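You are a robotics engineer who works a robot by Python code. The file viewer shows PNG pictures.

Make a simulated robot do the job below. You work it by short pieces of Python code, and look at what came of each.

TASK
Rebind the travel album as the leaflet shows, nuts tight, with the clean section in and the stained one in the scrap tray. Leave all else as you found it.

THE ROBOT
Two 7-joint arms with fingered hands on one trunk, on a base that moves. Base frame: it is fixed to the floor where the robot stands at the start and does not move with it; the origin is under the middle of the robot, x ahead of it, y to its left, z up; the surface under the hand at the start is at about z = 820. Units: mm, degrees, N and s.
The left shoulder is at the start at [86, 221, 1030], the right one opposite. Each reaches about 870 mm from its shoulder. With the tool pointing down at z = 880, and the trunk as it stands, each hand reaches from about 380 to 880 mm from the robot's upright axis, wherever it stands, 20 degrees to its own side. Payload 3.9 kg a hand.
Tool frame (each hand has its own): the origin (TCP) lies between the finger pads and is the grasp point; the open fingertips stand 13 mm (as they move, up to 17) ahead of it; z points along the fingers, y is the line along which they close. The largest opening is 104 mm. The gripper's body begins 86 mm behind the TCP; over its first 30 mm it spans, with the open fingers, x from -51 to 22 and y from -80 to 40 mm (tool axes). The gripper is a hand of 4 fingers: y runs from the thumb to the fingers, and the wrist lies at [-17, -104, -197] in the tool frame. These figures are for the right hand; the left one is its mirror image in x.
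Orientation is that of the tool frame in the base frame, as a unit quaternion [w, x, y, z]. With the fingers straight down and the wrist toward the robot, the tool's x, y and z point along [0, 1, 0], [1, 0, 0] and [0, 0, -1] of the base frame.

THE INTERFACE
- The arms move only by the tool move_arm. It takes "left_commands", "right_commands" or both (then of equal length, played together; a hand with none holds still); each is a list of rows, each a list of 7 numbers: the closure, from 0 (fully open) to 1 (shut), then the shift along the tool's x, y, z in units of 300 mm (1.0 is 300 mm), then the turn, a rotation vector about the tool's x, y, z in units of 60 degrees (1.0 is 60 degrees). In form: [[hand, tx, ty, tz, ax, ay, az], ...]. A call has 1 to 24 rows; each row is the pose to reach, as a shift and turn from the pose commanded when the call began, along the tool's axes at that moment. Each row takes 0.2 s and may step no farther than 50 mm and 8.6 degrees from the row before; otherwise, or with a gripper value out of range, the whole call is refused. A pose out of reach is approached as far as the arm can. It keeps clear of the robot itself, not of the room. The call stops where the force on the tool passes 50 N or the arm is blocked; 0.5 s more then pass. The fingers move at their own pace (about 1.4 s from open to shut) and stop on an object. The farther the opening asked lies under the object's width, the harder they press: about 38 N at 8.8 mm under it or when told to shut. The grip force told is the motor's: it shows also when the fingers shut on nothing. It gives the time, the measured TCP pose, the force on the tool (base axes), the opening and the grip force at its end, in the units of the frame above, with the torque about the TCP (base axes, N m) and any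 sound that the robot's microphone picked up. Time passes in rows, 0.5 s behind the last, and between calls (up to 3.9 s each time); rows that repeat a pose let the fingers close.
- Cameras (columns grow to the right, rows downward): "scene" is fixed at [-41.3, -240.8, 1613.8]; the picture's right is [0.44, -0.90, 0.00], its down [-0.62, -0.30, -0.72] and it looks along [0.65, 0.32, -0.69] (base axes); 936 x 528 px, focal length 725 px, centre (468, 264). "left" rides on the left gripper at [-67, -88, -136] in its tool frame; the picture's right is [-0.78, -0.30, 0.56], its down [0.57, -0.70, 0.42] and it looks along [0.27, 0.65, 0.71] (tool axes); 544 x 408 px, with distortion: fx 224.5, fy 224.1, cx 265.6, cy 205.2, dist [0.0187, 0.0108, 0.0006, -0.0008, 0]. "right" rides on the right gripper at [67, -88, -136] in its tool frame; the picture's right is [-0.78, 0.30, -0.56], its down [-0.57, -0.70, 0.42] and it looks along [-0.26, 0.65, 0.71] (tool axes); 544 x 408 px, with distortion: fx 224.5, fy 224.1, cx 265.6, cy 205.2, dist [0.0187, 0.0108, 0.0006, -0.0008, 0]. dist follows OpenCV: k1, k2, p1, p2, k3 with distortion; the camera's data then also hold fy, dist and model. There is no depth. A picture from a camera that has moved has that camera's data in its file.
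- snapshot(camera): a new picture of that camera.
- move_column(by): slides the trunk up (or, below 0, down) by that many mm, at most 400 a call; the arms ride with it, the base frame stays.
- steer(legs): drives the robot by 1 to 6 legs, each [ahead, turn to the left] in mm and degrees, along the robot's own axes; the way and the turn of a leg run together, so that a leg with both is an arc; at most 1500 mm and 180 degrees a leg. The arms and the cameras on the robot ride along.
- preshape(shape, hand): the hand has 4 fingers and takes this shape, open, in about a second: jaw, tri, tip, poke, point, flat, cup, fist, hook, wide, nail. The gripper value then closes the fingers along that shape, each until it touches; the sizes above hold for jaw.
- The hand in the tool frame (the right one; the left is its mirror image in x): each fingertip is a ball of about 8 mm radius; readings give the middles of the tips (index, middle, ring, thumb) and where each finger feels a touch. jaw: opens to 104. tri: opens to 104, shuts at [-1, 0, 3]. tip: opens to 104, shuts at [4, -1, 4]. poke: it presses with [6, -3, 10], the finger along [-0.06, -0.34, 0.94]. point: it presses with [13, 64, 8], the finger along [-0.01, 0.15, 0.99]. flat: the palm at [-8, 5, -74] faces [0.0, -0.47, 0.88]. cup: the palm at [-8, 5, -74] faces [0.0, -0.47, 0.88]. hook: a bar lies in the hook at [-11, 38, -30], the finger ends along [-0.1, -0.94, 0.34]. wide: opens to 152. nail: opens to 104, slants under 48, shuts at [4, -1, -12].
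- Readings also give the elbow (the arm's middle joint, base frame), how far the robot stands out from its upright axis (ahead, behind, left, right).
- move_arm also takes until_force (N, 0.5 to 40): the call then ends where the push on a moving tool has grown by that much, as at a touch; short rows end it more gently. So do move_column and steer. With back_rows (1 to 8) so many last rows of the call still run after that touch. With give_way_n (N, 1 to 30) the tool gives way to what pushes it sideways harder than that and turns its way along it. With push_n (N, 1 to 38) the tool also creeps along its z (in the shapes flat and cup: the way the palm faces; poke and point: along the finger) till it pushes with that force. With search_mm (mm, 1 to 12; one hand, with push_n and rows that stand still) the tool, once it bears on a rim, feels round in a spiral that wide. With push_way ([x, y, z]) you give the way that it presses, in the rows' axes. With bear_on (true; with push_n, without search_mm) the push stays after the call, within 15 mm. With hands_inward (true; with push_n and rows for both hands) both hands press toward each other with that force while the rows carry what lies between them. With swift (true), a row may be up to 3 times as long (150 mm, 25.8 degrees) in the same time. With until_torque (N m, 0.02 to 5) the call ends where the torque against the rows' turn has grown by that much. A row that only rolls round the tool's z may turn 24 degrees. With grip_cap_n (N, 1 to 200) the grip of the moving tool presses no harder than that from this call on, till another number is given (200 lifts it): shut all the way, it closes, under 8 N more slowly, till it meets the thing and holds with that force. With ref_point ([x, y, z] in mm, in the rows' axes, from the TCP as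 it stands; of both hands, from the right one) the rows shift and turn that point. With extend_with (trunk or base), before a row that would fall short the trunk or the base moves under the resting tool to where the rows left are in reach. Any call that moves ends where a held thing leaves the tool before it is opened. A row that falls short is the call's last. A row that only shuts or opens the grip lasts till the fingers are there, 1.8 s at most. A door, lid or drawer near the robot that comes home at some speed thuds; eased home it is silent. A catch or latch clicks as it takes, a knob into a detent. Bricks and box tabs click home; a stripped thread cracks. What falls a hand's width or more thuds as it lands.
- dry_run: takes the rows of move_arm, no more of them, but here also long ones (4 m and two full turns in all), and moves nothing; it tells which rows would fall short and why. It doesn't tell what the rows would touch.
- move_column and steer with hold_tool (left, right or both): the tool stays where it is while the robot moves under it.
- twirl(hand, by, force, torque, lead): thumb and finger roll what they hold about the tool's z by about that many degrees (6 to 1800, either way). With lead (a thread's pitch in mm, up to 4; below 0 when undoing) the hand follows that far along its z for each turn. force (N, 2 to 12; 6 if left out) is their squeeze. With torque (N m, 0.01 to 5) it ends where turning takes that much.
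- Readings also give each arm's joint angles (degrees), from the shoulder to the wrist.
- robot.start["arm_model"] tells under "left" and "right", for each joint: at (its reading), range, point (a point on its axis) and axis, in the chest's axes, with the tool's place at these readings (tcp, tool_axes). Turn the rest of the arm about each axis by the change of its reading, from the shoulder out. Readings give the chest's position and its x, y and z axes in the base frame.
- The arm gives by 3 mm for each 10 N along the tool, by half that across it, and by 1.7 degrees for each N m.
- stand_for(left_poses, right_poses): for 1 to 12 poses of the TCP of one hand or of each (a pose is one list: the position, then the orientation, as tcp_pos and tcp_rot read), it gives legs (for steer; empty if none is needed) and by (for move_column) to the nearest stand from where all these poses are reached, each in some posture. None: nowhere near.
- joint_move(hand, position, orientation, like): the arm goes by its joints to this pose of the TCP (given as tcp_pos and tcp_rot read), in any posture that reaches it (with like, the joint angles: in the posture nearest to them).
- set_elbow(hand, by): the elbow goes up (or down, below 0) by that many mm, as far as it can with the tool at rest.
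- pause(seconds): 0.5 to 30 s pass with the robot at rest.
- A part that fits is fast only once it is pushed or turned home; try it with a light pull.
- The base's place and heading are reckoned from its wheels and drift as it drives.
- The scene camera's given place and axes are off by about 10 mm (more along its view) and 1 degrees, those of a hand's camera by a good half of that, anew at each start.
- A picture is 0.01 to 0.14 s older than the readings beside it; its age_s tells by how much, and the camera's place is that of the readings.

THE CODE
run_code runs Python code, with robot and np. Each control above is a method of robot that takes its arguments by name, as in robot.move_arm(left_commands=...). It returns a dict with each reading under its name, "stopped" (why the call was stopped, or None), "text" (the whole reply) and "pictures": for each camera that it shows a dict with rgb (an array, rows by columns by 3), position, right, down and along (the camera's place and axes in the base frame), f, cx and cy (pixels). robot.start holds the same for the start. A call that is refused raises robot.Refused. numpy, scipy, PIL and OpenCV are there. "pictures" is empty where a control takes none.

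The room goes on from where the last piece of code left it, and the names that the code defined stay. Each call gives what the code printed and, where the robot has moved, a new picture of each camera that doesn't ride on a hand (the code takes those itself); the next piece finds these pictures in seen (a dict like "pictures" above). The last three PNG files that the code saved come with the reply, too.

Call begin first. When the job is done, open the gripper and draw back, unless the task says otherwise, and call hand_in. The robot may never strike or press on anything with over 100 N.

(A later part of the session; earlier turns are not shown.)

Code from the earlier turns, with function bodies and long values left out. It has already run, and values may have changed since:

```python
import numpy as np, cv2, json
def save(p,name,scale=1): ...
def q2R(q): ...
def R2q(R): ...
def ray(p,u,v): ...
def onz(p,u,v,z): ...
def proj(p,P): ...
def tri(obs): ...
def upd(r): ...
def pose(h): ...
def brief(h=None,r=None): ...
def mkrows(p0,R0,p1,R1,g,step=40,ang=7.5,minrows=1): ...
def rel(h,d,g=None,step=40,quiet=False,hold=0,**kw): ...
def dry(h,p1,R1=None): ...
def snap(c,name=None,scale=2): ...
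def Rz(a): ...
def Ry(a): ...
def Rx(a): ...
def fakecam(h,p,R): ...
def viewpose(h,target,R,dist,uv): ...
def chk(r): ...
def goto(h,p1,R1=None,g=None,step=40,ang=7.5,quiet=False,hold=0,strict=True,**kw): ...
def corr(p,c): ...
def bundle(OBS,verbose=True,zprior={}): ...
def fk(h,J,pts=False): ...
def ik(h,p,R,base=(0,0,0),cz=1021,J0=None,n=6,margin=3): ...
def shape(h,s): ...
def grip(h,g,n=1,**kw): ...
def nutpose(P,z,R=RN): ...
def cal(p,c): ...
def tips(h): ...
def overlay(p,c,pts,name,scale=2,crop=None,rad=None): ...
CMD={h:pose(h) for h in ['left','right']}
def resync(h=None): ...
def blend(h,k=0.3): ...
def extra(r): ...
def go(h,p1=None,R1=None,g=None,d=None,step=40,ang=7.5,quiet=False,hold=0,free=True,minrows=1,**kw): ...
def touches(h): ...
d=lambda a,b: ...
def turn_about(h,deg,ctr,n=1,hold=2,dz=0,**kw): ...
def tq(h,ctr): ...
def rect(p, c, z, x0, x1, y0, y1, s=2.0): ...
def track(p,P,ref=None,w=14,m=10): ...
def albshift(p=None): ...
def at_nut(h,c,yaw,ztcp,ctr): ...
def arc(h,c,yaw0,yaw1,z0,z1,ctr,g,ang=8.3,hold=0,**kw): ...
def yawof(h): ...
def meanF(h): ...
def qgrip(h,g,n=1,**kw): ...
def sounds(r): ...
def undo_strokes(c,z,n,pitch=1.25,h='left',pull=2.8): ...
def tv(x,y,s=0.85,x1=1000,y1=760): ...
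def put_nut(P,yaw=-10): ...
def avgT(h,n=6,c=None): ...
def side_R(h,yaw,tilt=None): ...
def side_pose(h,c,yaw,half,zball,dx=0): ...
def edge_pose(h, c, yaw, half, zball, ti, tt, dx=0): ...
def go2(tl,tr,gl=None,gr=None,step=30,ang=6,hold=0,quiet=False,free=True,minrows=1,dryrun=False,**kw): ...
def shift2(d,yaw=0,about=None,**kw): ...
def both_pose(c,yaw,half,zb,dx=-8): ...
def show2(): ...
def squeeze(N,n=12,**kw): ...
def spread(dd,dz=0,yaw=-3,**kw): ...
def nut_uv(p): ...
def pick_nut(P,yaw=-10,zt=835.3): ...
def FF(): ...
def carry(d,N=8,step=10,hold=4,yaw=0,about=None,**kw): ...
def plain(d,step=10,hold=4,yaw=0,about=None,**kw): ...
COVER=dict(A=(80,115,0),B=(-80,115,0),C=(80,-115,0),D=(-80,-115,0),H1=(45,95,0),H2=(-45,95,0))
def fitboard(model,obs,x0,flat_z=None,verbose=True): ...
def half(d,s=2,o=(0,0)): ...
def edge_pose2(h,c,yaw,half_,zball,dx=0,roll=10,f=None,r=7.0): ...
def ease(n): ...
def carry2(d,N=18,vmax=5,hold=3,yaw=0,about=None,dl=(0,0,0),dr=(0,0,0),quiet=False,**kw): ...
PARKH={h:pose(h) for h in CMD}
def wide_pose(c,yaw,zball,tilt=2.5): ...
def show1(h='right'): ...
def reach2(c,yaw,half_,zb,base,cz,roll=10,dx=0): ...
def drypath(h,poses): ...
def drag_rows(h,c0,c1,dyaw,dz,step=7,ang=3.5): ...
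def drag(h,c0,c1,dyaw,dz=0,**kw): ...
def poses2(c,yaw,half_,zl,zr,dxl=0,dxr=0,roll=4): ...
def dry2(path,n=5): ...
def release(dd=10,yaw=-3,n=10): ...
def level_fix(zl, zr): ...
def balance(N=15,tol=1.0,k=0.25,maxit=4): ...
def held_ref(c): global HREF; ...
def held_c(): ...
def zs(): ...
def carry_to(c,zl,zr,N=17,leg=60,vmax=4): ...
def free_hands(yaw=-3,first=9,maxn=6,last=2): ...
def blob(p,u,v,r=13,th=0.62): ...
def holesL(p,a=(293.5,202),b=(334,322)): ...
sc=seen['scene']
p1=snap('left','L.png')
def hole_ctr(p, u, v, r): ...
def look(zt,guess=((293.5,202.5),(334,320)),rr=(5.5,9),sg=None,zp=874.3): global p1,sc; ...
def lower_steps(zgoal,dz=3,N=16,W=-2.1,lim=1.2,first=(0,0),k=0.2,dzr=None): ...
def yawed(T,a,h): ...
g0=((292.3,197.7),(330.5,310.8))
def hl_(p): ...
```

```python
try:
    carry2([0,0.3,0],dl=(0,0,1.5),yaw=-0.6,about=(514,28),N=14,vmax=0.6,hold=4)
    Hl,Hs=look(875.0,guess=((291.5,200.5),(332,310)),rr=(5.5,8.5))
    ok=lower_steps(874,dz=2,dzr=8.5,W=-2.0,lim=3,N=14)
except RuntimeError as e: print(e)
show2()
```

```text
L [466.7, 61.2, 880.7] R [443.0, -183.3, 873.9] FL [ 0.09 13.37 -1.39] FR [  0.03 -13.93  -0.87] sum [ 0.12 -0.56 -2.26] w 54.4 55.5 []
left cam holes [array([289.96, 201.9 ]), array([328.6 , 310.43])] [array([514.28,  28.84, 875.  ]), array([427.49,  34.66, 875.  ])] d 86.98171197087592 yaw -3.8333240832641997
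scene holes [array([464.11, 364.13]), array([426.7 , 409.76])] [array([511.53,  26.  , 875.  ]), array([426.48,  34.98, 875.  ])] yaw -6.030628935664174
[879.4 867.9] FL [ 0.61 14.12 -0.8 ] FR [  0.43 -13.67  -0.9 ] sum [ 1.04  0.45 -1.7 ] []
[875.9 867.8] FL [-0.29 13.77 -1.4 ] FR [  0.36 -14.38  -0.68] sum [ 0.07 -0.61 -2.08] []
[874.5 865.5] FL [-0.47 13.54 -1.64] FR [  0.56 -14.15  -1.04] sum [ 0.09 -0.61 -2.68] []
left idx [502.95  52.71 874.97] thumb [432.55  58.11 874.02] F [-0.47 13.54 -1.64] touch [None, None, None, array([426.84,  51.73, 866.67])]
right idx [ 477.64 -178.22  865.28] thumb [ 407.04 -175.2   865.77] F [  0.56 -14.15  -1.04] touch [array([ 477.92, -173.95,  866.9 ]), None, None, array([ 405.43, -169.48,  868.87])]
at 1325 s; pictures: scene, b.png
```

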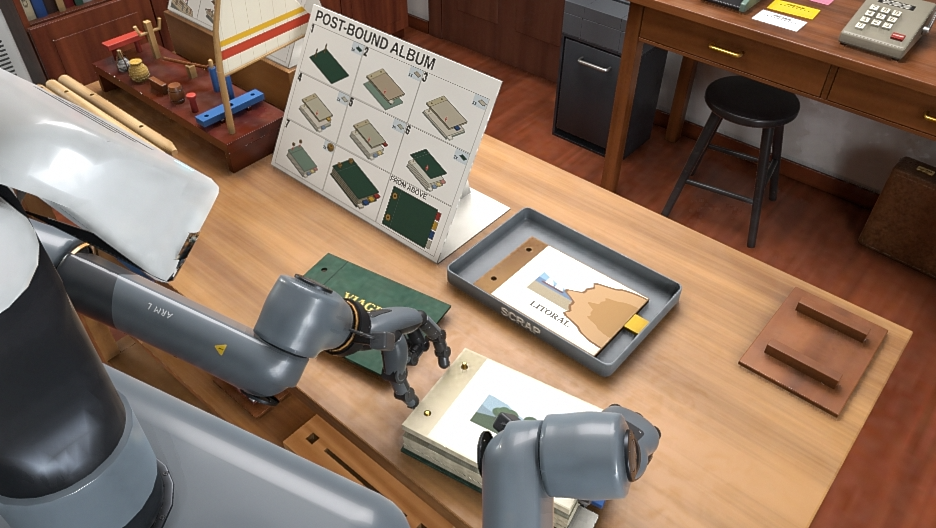

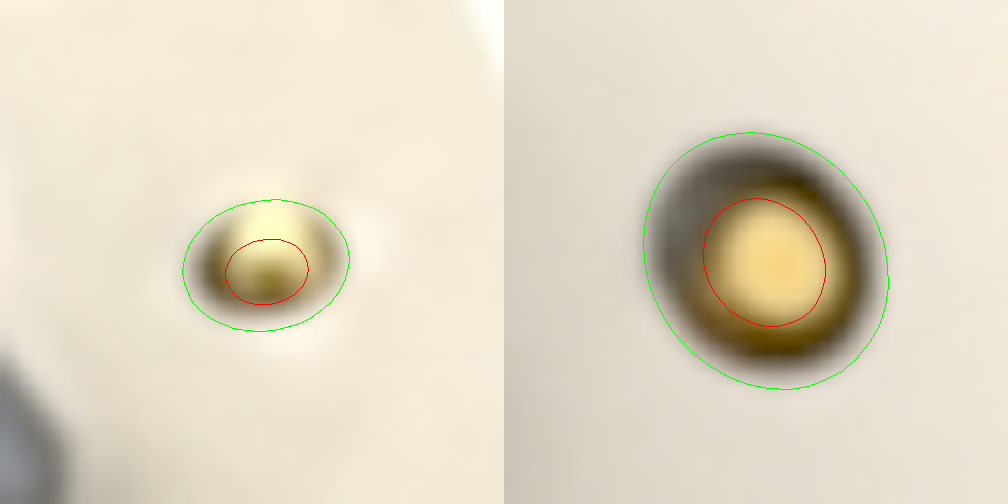

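```python
try:
    carry2([0,0,-3],dl=(0,0,-3),N=11,vmax=1.0,hold=3)
except RuntimeError as e: print(e)
show2()
free_hands(-4,first=7)
pL=snap('left','L.png'); pR=snap('right','R.png')
```

```text
L [467.5, 61.4, 869.8] R [442.5, -183.4, 865.6] FL [ 0.15 10.22 -0.58] FR [ -0.26 -10.1   -0.67] sum [-0.11  0.12 -1.25] w 55.3 54.8 []
left idx [502.06  52.78 869.18] thumb [431.19  57.73 868.39] F [ 0.15 10.22 -0.58] touch [array([505.14,  45.44, 861.74]), None, None, array([427.9 ,  49.73, 861.6 ])]
right idx [ 477.53 -180.92  863.24] thumb [ 406.37 -175.89  861.76] F [ -0.26 -10.1   -0.67] touch [array([ 477.51, -174.2 ,  863.91]), None, None, array([ 405.6 , -170.36,  865.78])]
rel (array([ 0.12, -0.12, -0.06]), array([ 0.03, -0.07, -0.05])) [] None
rel (array([-0.24,  0.13, -0.25]), array([ 0.53, -0.02, -0.02])) [] None
left idx [501.26  57.78 870.35] thumb [430.77  63.16 870.22] F [-0.24  0.13 -0.25] touch []
right idx [ 478.14 -186.29  863.95] thumb [ 406.56 -181.88  862.21] F [ 0.53 -0.02 -0.02] touch []
at 1331 s; pictures: scene, L.png, R.png
```

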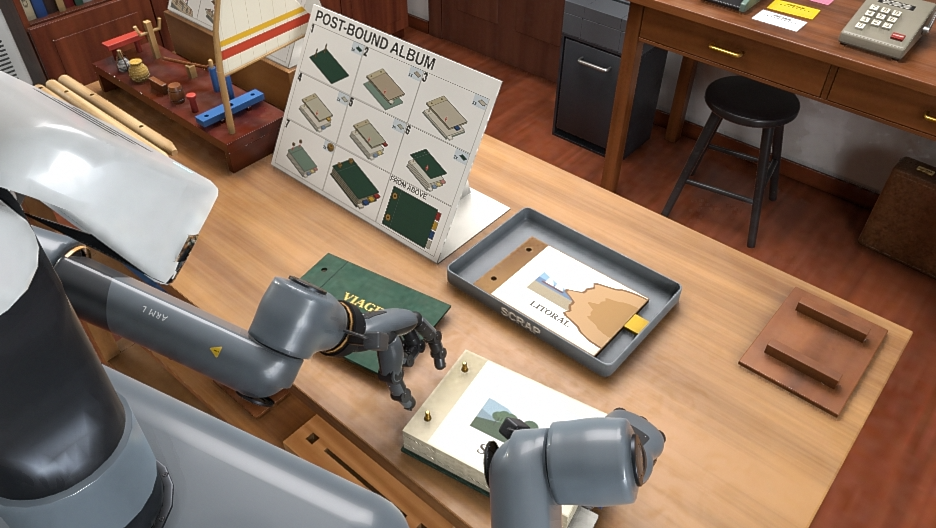

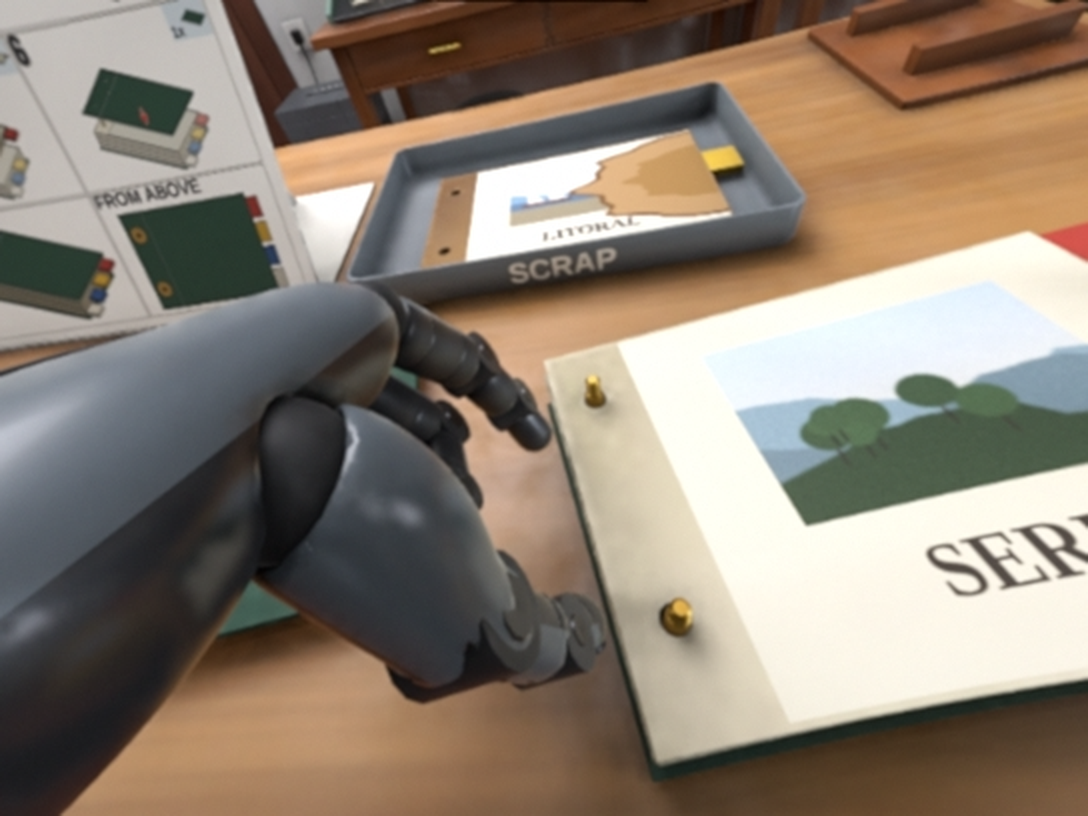

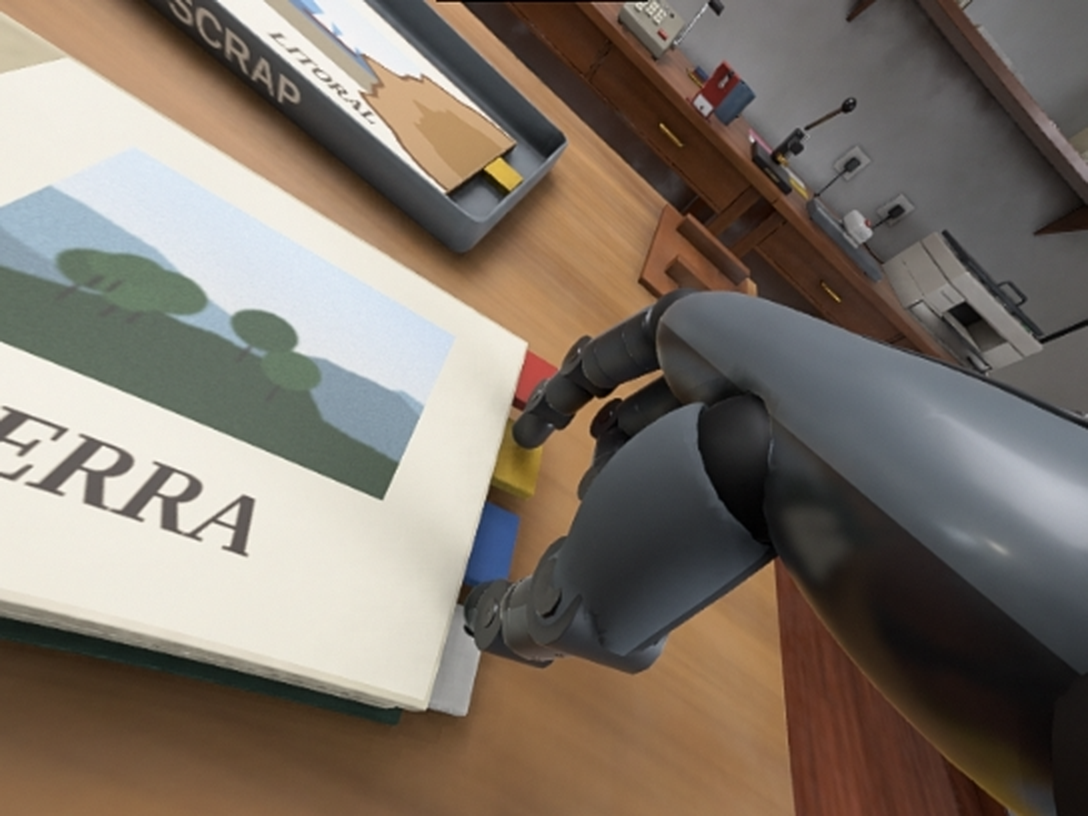

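```python
spread(3,dz=25,yaw=-4,step=8,quiet=True)
r=upd(robot.move_column(by=60)); resync(); print([l for l in r['text'].split('\n') if 'chest' in l]); show2()
print(PARKH)
cC=np.array([560.4,227.0]); yC=-4.4
Pa=poses2(cC,yC,123,925,925,-6,-10,2)
Pb=poses2(cC,yC,118,836.5,836.5,-6,-10,2)
Pc=poses2([462.5,-64.5],-4.2,115,890,890,-6,-10,2)
Pd=poses2([462.5,-64.5],-4.2,115,863,863,-6,-10,2)
dry2([Pa,Pb,Pc,Pd])
```

```text
['chest position: [-0.6, -0.0, 1256.1]', 'chest axes: [[1.0, 0.0, -0.0002], [0.0, 1.0, 0.0], [0.0002, 0.0, 1.0]]']
left idx [502.28  60.57 953.83] thumb [431.78  65.76 953.74] F [0.6 1.2 0.5] touch []
right idx [ 476.43 -190.09  948.89] thumb [ 404.85 -185.68  947.26] F [ 0.6 -0.2  0.6] touch []
{'left': (array([565.1, 355.4, 837.9]), array([[-0.04,  1.  ,  0.  ],
       [ 0.99,  0.04, -0.17],
       [-0.17, -0.01, -0.99]])), 'right': (array([533.1, 105.9, 839.7]), array([[ 0.2 ,  0.98,  0.04],
       [ 0.97, -0.2 ,  0.16],
       [ 0.16,  0.  , -0.99]]))}
every row is in reach
at 1334 s; pictures: scene
```

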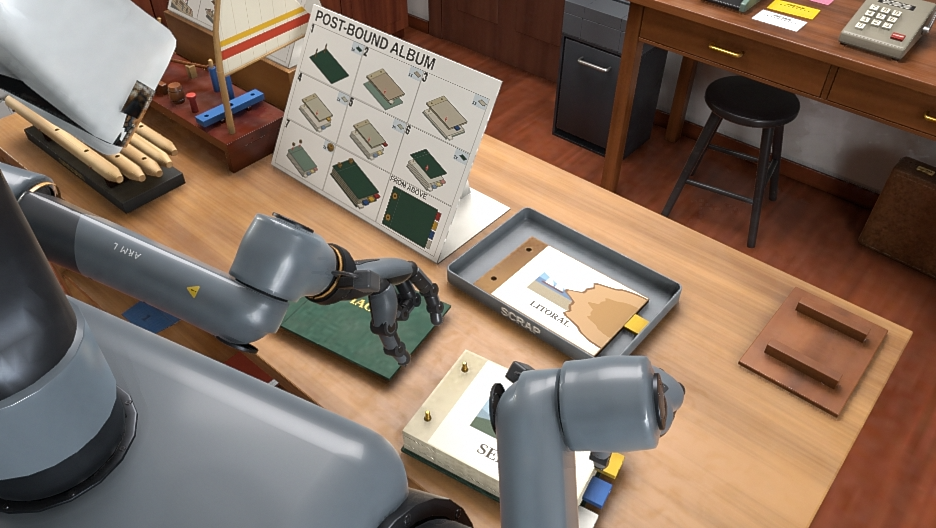

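```python
go2(*Pa,step=22,quiet=True,hold=2)
show2(); brief()
pL=snap('left','L.png'); pR=snap('right','R.png')
```

```text
left idx [598.73 355.02 927.3 ] thumb [528.23 360.37 927.15] F [0.45 0.74 0.09] touch []
right idx [577.5   96.18 924.48] thumb [505.99 101.87 924.71] F [-0.21  0.24 -0.16] touch []
left pos [564.1, 362.9, 930.2] rot [0.019, 0.688, 0.726, -0.007] F [0.4, 0.3, 0.0] T [0.01, 0.04, 0.0] w 56.4 gf 0.1 J [54.4, 92.8, -87.1, 114.3, 37.1, -30.2, 74.7]
right pos [542.5, 94.3, 927.7] rot [-0.009, 0.778, 0.628, 0.015] F [0.1, -0.8, 0.1] T [0.01, 0.01, -0.03] w 55.1 gf 0.0 J [42.4, 8.1, -61.2, 91.4, 4.1, -94.9, 83.4]
at 1338 s; pictures: scene, L.png, R.png
```

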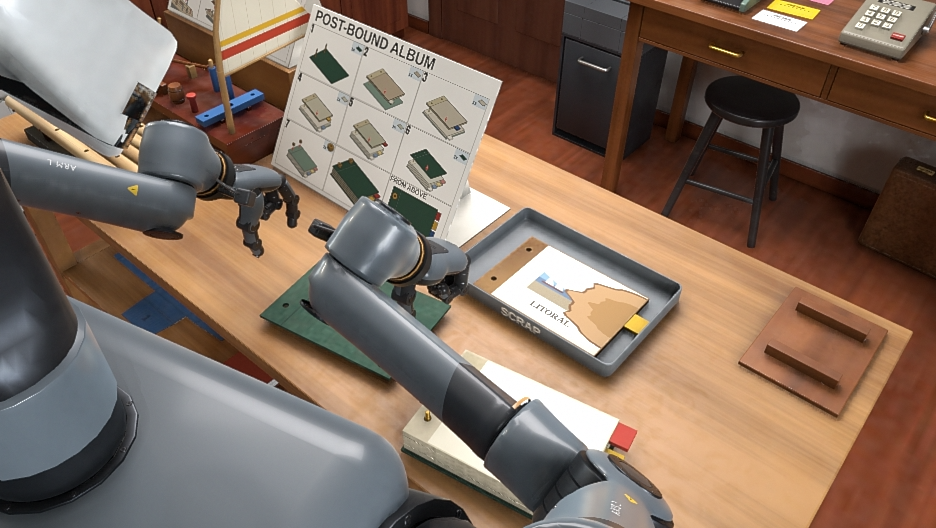

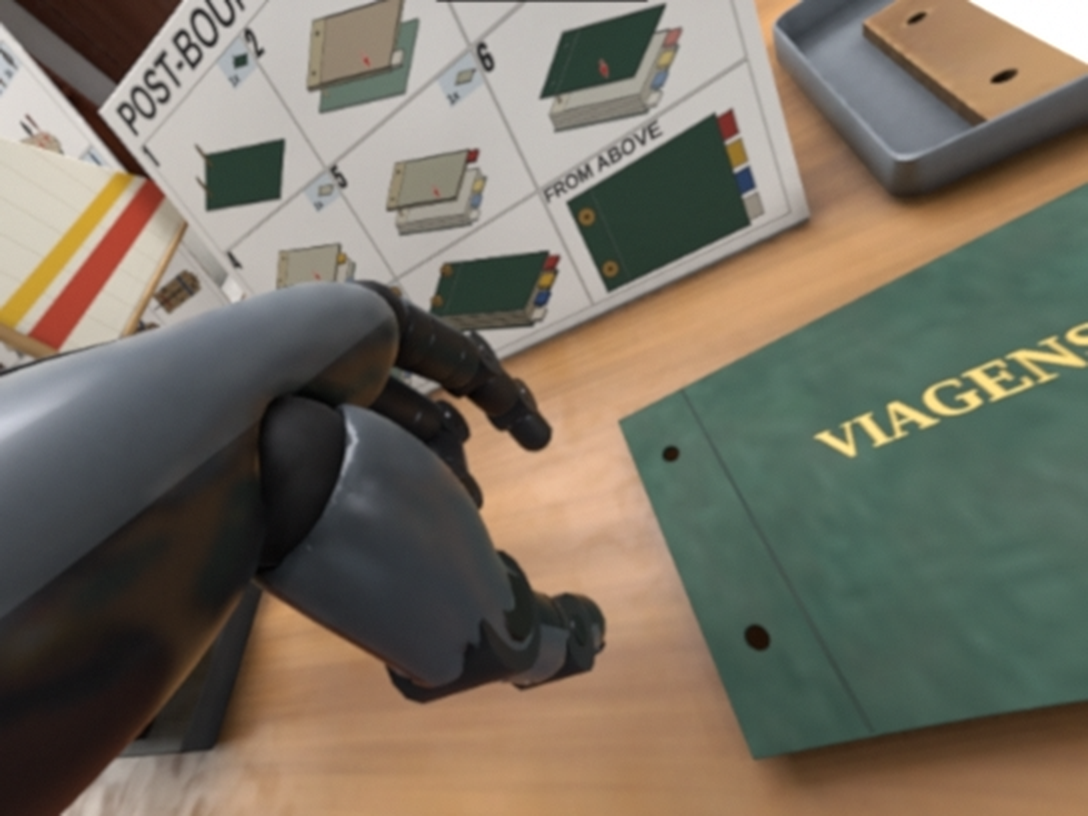

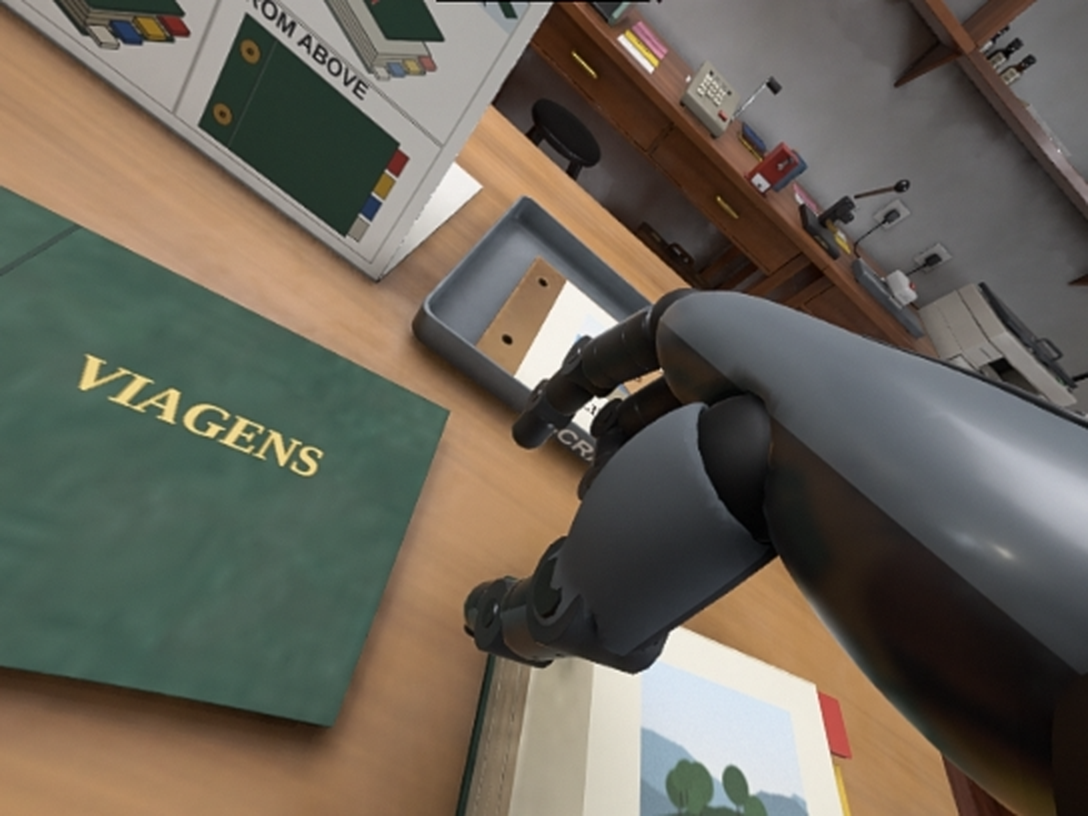

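```python
RC,tC=fitboard(COVER,[(pL,'left',half({'A':(620,421),'B':(755,758),'H1':(671,454),'H2':(757,637)})),(pR,'right',half({'C':(449,411),'D':(332,725)}))],[560,227,838.5,-4.4],flat_z=838.5)
cC=tC[:2]+[0,0.5]; yC=np.degrees(np.arctan2(RC[1,0],RC[0,0]))
go2(*poses2(cC,yC,122,860,860,-6,-9,2),step=15,quiet=True,hold=2)
r=go2(*poses2(cC,yC,120,834.5,834.5,-6,-9,2),step=3,quiet=True,hold=3,until_force=2,free=False)
show2()
level_fix(834,834); show2()
pL=snap('left','L.png'); pR=snap('right','R.png')
```

```text
pose [560.25 227.01 838.38  -4.34  -0.01   0.01] res [-0.9 -0.7 -0.7  0.7  0.4 -0.3  0.5  0.1  0.9 -0.1 -0.  -0.1 -0.3 -0.1
  0.1]
left idx [599.43 351.82 835.1 ] thumb [528.93 357.17 834.95] F [ 0.1  -0.03  0.03] touch []
right idx [578.9   99.18 833.38] thumb [507.39 104.87 833.61] F [ 0.01 -0.15 -0.26] touch []
left idx [599.92 353.18 835.01] thumb [529.43 358.62 834.84] F [0.06 0.06 0.14] touch []
right idx [579.1   99.08 833.38] thumb [507.59 104.77 833.61] F [0.19 0.16 0.2 ] touch []
at 1342 s; pictures: scene, L.png, R.png
```

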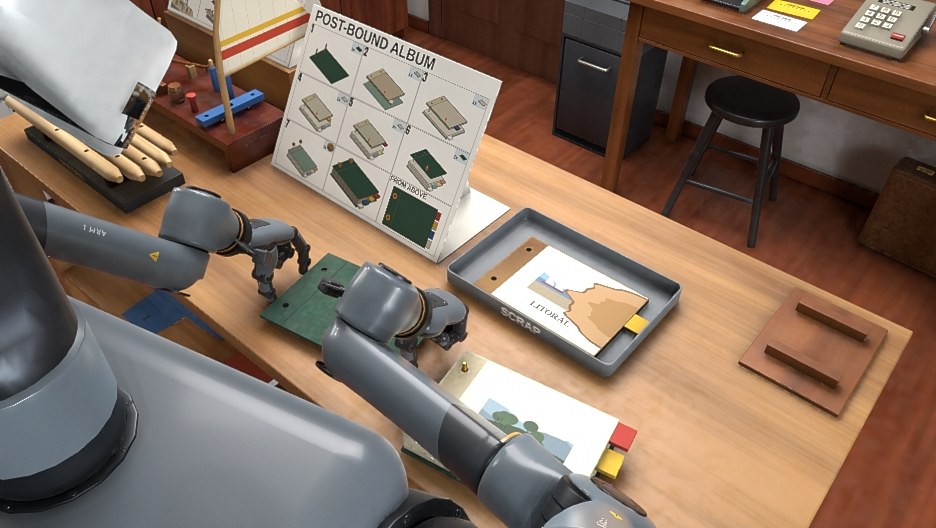

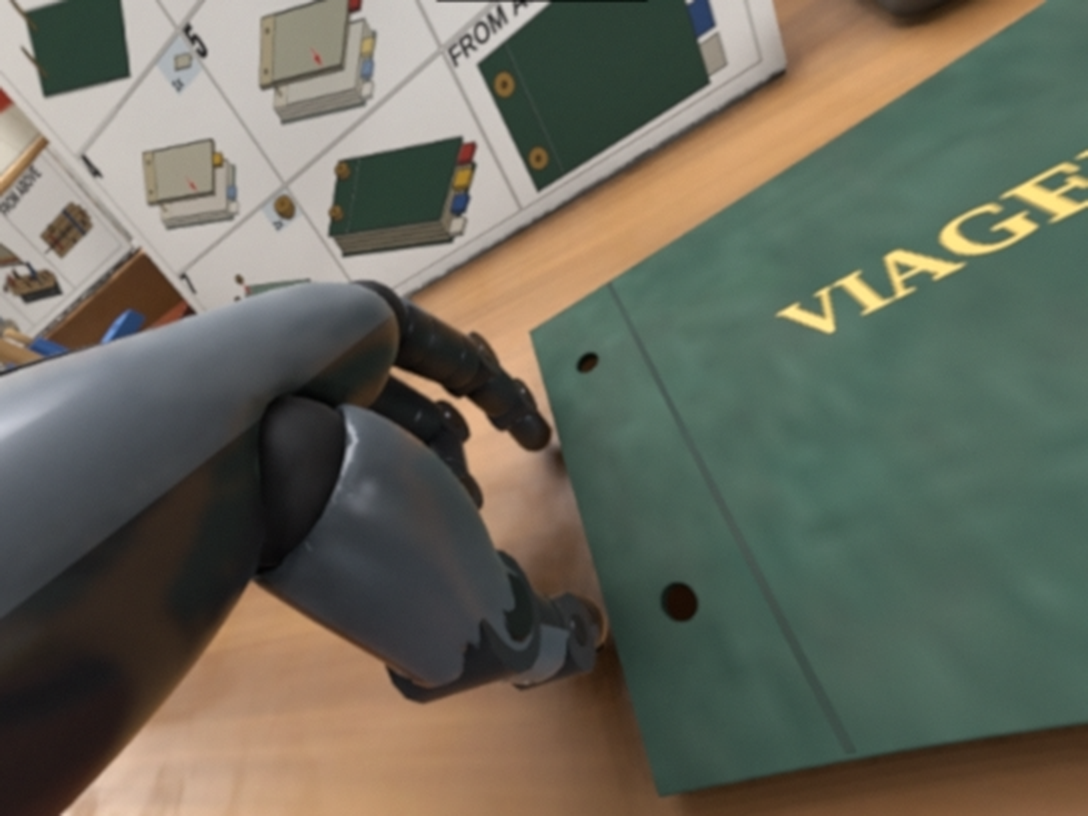

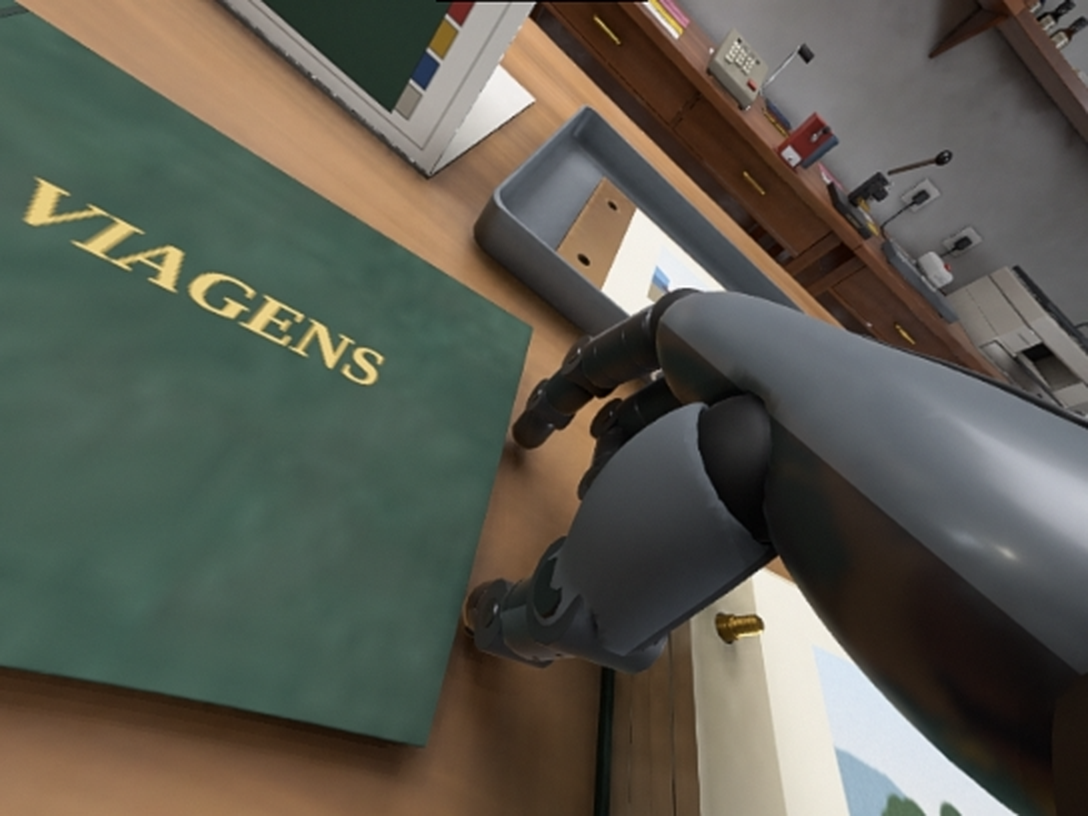

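```python
go2((CMD['left'][0]+[-0.3,-3.5,-1.5],CMD['left'][1]),(CMD['right'][0]+[0.2,3,0],CMD['right'][1]),step=1.5,quiet=True,hold=2,free=False,grip_cap_n=1)
squeeze(7,10); show2()
squeeze(15,10); show2()
pL0=snap('left')
carry2([0,0,8],N=16,vmax=1.5,hold=5); show2()
pL=snap('left','L.png'); pR=snap('right','R.png')
```

```text
> left_mean force: [0.57, 5.74, 0.11]
  > left_touch: [[-16.4, 35.0, 0.3], -, -, [-7.5, -40.1, -1.7]]
  > right_mean force: [-0.62, -5.54, 0.5]
  > right_touch: [[15.8, 33.9, 2.4], -, -, [5.0, -39.0, -1.0]]
left idx [596.27 347.49 831.85] thumb [525.75 352.53 831.54] F [0.57 5.74 0.11] touch [array([597.49, 340.87, 835.58]), None, None, array([521.97, 345.43, 835.88])]
right idx [578.41 104.05 834.39] thumb [506.71 108.57 834.39] F [-0.62 -5.54  0.5 ] touch [array([579.92, 110.54, 835.88]), None, None, array([506.36, 115.5 , 838.47])]
  > left_mean force: [0.42, 13.46, 0.35]
  > left_touch: [[-15.4, 36.0, -1.0], -, -, [-6.1, -38.6, -2.3]]
  > right_mean force: [-1.29, -13.79, 1.36]
  > right_touch: [[14.5, 33.3, 1.1], -, -, [2.7, -38.1, -1.4]]
left idx [597.49 346.26 832.38] thumb [526.95 351.   832.33] F [ 0.42 13.46  0.35] touch [array([599.66, 340.7 , 837.34]), None, None, array([524.62, 345.36, 837.21])]
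right idx [579.32 106.49 833.85] thumb [508.8  110.34 833.47] F [ -1.29 -13.79   1.36] touch [array([580.01, 111.81, 836.57]), None, None, array([507.75, 116.22, 838.28])]
L [562.1, 354.2, 844.1] R [546.8, 104.0, 842.7] FL [ 0.55 15.89 -0.62] FR [ -0.77 -16.02  -0.55] sum [-0.22 -0.13 -1.17] w 56.4 55.0 []
left idx [595.94 345.87 841.65] thumb [526.25 351.35 841.08] F [ 0.55 15.89 -0.62] touch [array([598.51, 342.5 , 844.87]), None, None, array([522.82, 346.02, 845.15])]
right idx [581.82 105.39 839.45] thumb [511.33 108.5  839.66] F [ -0.77 -16.02  -0.55] touch [array([584.09, 111.3 , 840.9 ]), None, None, array([509.96, 115.19, 843.57])]
at 1351 s; pictures: scene, L.png, R.png
```

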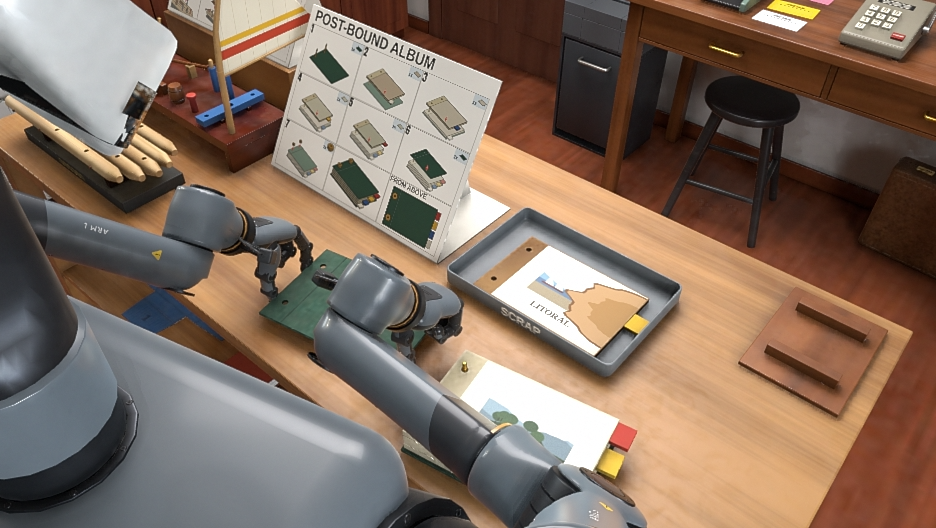

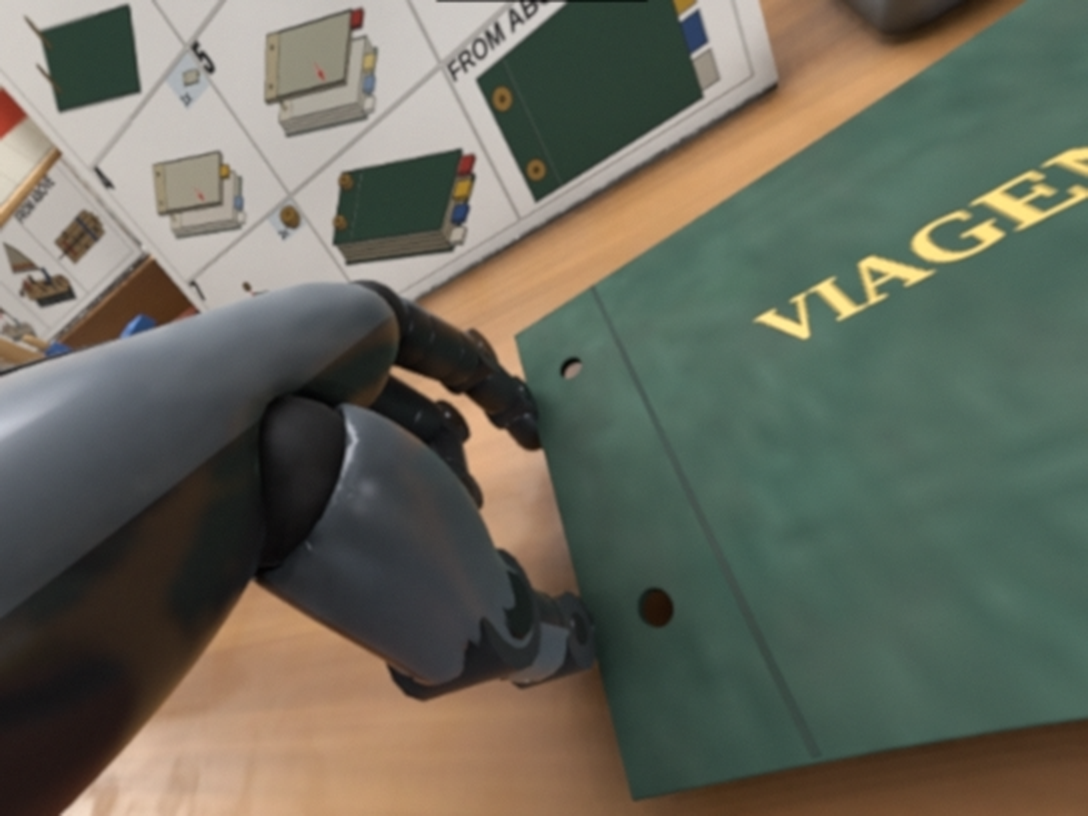

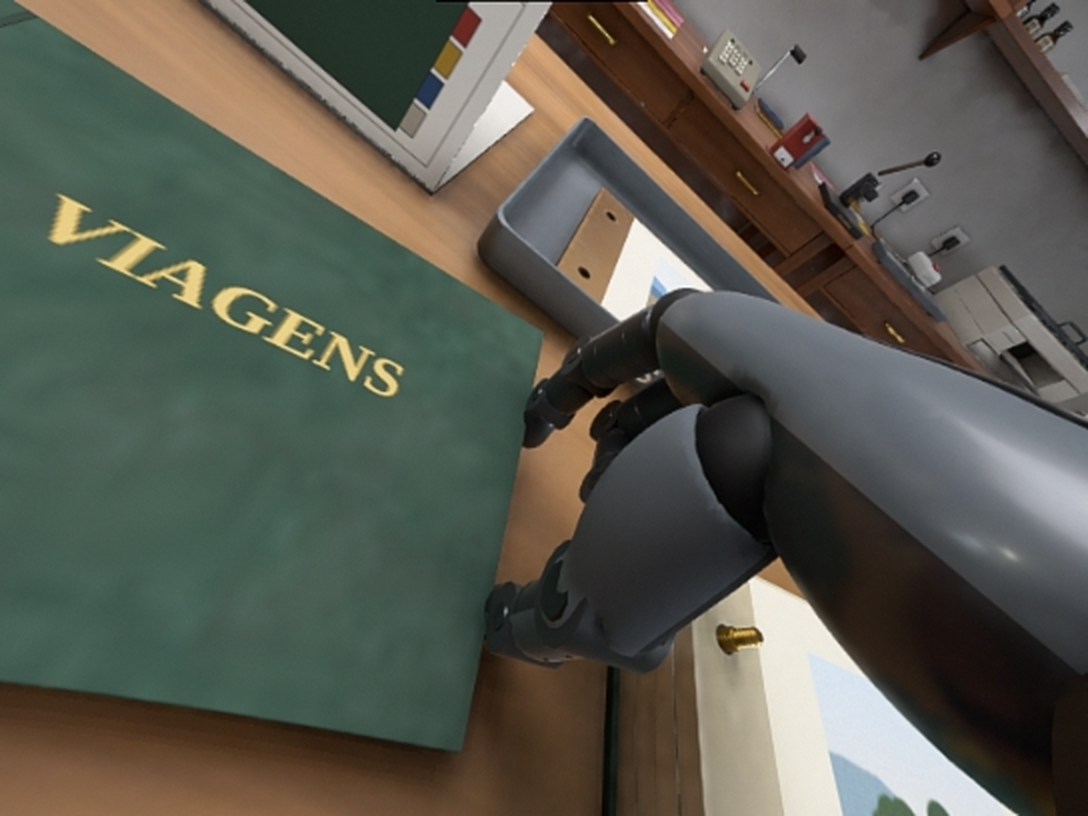

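```python
gc=((285.5,184),(328,304))
def hc_(p): return [hole_ctr(p,*g,r)[0] for g,r in zip(gc,(5.5,9.5))]
def corner_chk():
    p=snap('left'); return hole_ctr(p,*gc[1],9.5)[0]
print(hc_(pL0),hc_(pL))
held_ref(cC)
carry_to([550,220],868,869,N=16.5); print(corner_chk())
carry_to([510,175],889,890,N=16.5); print(corner_chk()); show2()
carry_to([480,60],889,890,N=16.5); print(corner_chk())
carry_to([464,-30],888,888,N=16.5); print(corner_chk()); show2()
pL=snap('left','L.png')
```

```text
[array([285.54, 184.01]), array([327.17, 304.27])] [array([285.31, 183.8 ]), array([328.  , 303.75])]
L [553.5, 345.6, 869.3] R [534.7, 96.7, 872.7] FL [ 1.16 16.21  0.11] FR [ -1.19 -16.59  -0.39] sum [-0.03 -0.38 -0.28] w 57.4 55.1 []
[325.34 304.42]
L [513.3, 302.9, 894.7] R [496.9, 53.4, 893.1] FL [ 2.1  16.11 -0.51] FR [ -2.21 -16.02  -1.07] sum [-0.11  0.09 -1.58] w 57.4 54.8 []
[324.99 304.18]
left idx [549.45 295.47 889.84] thumb [477.32 302.22 890.62] F [ 2.1  16.11 -0.51] touch [array([549.02, 290.54, 895.24]), None, None, array([475.64, 295.11, 896.64])]
right idx [532.06  55.41 888.17] thumb [461.42  57.9  890.16] F [ -2.21 -16.02  -1.07] touch [array([533.08,  59.91, 892.07]), None, None, array([459.35,  65.07, 893.78])]
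L [502.2, 263.7, 893.5] R [486.4, 14.2, 893.8] FL [ 2.1  16.53 -0.4 ] FR [ -2.66 -16.45  -0.57] sum [-0.56  0.08 -0.97] w 57.4 54.7 []
L [491.4, 223.2, 894.8] R [475.6, -23.6, 891.5] FL [ 1.54 16.52 -0.39] FR [ -2.08 -16.43  -0.81] sum [-0.54  0.09 -1.2 ] w 57.9 54.8 []
L [481.5, 185.4, 893.2] R [467.0, -62.9, 893.0] FL [ 2.02 15.85 -0.54] FR [ -2.09 -15.59  -0.89] sum [-0.07  0.26 -1.43] w 57.9 54.8 []
[325.94 303.08]
L [472.2, 140.5, 892.3] R [458.9, -107.1, 891.6] FL [ 2.36 16.53 -0.82] FR [ -2.24 -16.84  -0.81] sum [ 0.12 -0.31 -1.63] w 58.0 54.5 []
L [464.0, 95.3, 894.8] R [452.8, -153.4, 889.6] FL [ 1.92 16.39 -0.82] FR [ -2.71 -15.76  -0.45] sum [-0.79  0.63 -1.27] w 57.9 54.4 []
[325.32 301.31]
left idx [500.15  87.86 889.97] thumb [428.02  94.61 890.72] F [ 1.92 16.39 -0.82] touch [array([500.91,  83.31, 894.59]), None, None, array([426.57,  86.  , 895.6 ])]
right idx [ 487.4  -150.99  885.87] thumb [ 417.31 -149.    886.66] F [ -2.71 -15.76  -0.45] touch [array([ 489.1 , -145.69,  888.4 ]), None, None, array([ 415.49, -143.34,  890.65])]
at 1376 s; pictures: scene, L.png
```

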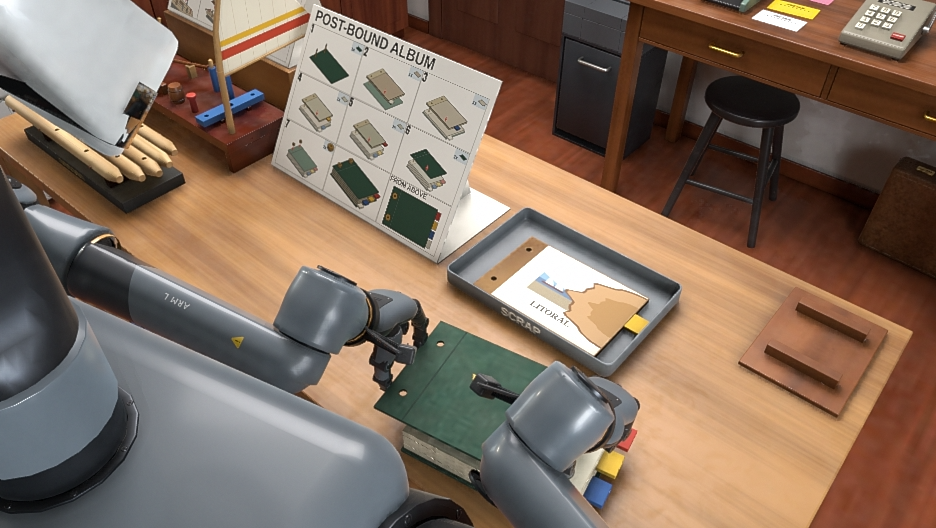

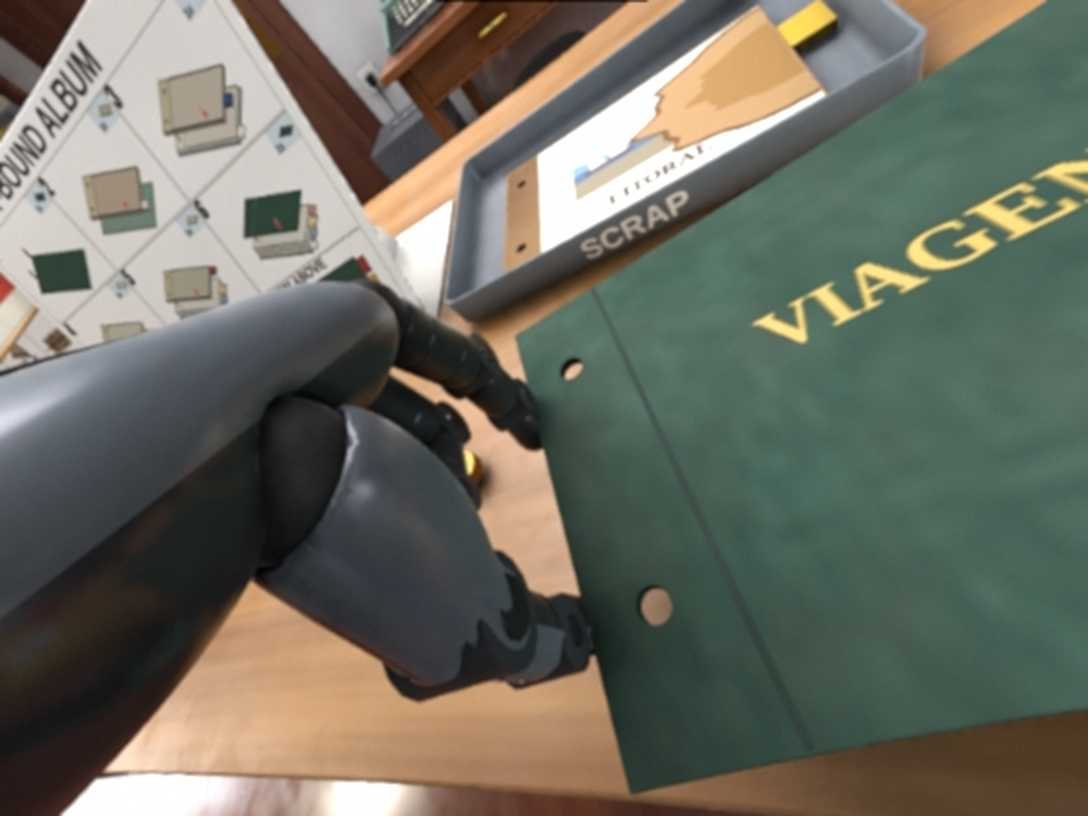

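```python
def bblob(p,u,v,r):
    # centroid of what differs from the green round it
    im=p['rgb'].astype(float); u=int(round(u)); v=int(round(v)); w=im[v-r:v+r+1,u-r:u+r+1]
    yy,xx=np.mgrid[-r:r+1,-r:r+1]; rr=np.hypot(xx,yy); bg=np.median(w[(rr>r-1.5)&(rr<=r)],0)
    ch=lambda a:(a[...,0]-a[...,1])/(a.sum(-1)+30)
    d=np.maximum(np.clip((ch(w)-ch(bg)-0.03)/0.05,0,1),np.clip((abs(w.sum(-1)-bg.sum())/bg.sum()-0.25)/0.2,0,1))*(rr<=r-1)
    return np.array([u+0.5+(d*xx).sum()/d.sum(),v+0.5+(d*yy).sum()/d.sum()])
def lookc(zt,zp=874.3):
    global p1,sc
    p1=snap('left'); sc=snap('scene'); ql=cal(p1,'left'); q=cal(sc,'scene')
    hl=[bblob(p1,*bblob(p1,*g,r),r) for g,r in zip(gc,(10,15))]
    Hl=[onz(ql,*h,zt) for h in hl]; print('left cam holes',hl,Hl,'d',np.linalg.norm(Hl[0]-Hl[1]),'yaw',np.degrees(np.arctan2(*(Hl[0]-Hl[1])[1::-1])))
    hs=[bblob(sc,*proj(q,H+[-1,-1,0])[0],8) for H in Hl]; hs=[bblob(sc,*h,8) for h in hs]
    Hs=[onz(q,*h,zt) for h in hs]; print('scene holes',hs,Hs,'yaw',np.degrees(np.arctan2(*(Hs[0]-Hs[1])[1::-1])))
    rows=[]
    for pic,qq,HH,hh,w in ((p1,ql,Hl,hl,18),(sc,q,Hs,hs,12)):
        tiles=[]; s=504//(2*w)
        for H,h in zip(HH,hh):
            u0,v0=int(h[0])-w,int(h[1])-w
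            t=np.clip(cv2.resize(pic['rgb'][v0:v0+2*w,u0:u0+2*w],None,fx=s,fy=s,interpolation=cv2.INTER_CUBIC).astype(float)/255,0,1)**0.6*255; t=t.astype(np.uint8).copy()
            for z,rad,col in ((zt,5,(0,255,0)),(zp,2.5,(255,0,0))):
                a=np.linspace(0,2*np.pi,40); c=proj(qq,np.stack([H[0]+rad*np.cos(a),H[1]+rad*np.sin(a),np.full(40,z)],1))
                cv2.polylines(t,[((c-[u0,v0])*s).astype(np.int32)],True,col,1)
            tiles.append(t)
        rows.append(np.hstack(tiles))
    save(np.vstack(rows),'b.png'); return Hl,Hs
Hl,Hs=lookc(zs()[0]+6)
```

```text
left cam holes [array([286.04, 184.72]), array([327.91, 303.07])] [array([515.25,  63.23, 896.34]), array([425.96,  67.34, 896.34])] d 89.3936861641699 yaw -2.633815340527706
scene holes [array([440.53, 344.09]), array([403.16, 393.01])] [array([512.05,  60.65, 896.34]), array([422.17,  64.6 , 896.34])] yaw -2.520073497966831
at 1376 s; pictures: b.png
```

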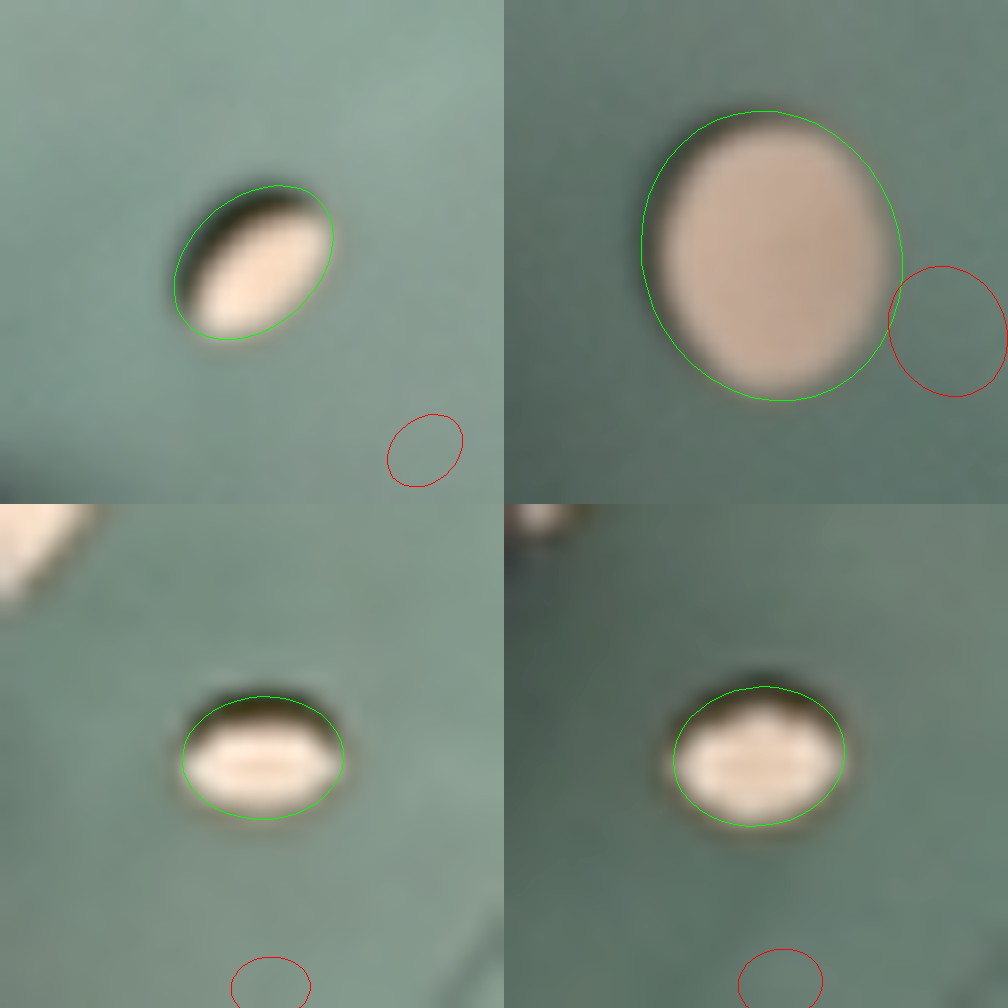

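```python
carry2([1,-34,0],yaw=-1.3,about=(469,64),dr=(0,0,4),N=16.5,vmax=3,hold=3)
z=zs(); carry2([0,0,0],dl=(0,0,877.5-z[0]),dr=(0,0,879-z[1]),N=16,vmax=2,hold=3); print(zs())
Hl,Hs=lookc(zs()[0]+6)
```

```text
L [465.3, 61.2, 894.2] R [448.0, -186.8, 894.2] FL [ 2.63 16.52 -0.74] FR [ -2.47 -15.96  -0.98] sum [ 0.16  0.56 -1.72] w 57.9 54.4 []
L [466.1, 62.7, 882.5] R [448.8, -186.7, 882.5] FL [ 2.23 15.7  -0.53] FR [ -2.23 -16.11  -0.72] sum [ 0.   -0.41 -1.25] w 57.9 54.4 []
[878.0326392726276, 879.3528091965143]
left cam holes [array([285.23, 183.76]), array([326.81, 302.84])] [array([515.34,  27.65, 884.03]), array([424.8 ,  33.63, 884.03])] d 90.74330344434951 yaw -3.773897529835603
scene holes [array([464.53, 357.8 ]), array([427.18, 407.87])] [array([514.6 ,  26.92, 884.03]), array([423.64,  32.38, 884.03])] yaw -3.434708642798093
at 1383 s; pictures: scene, b.png
```

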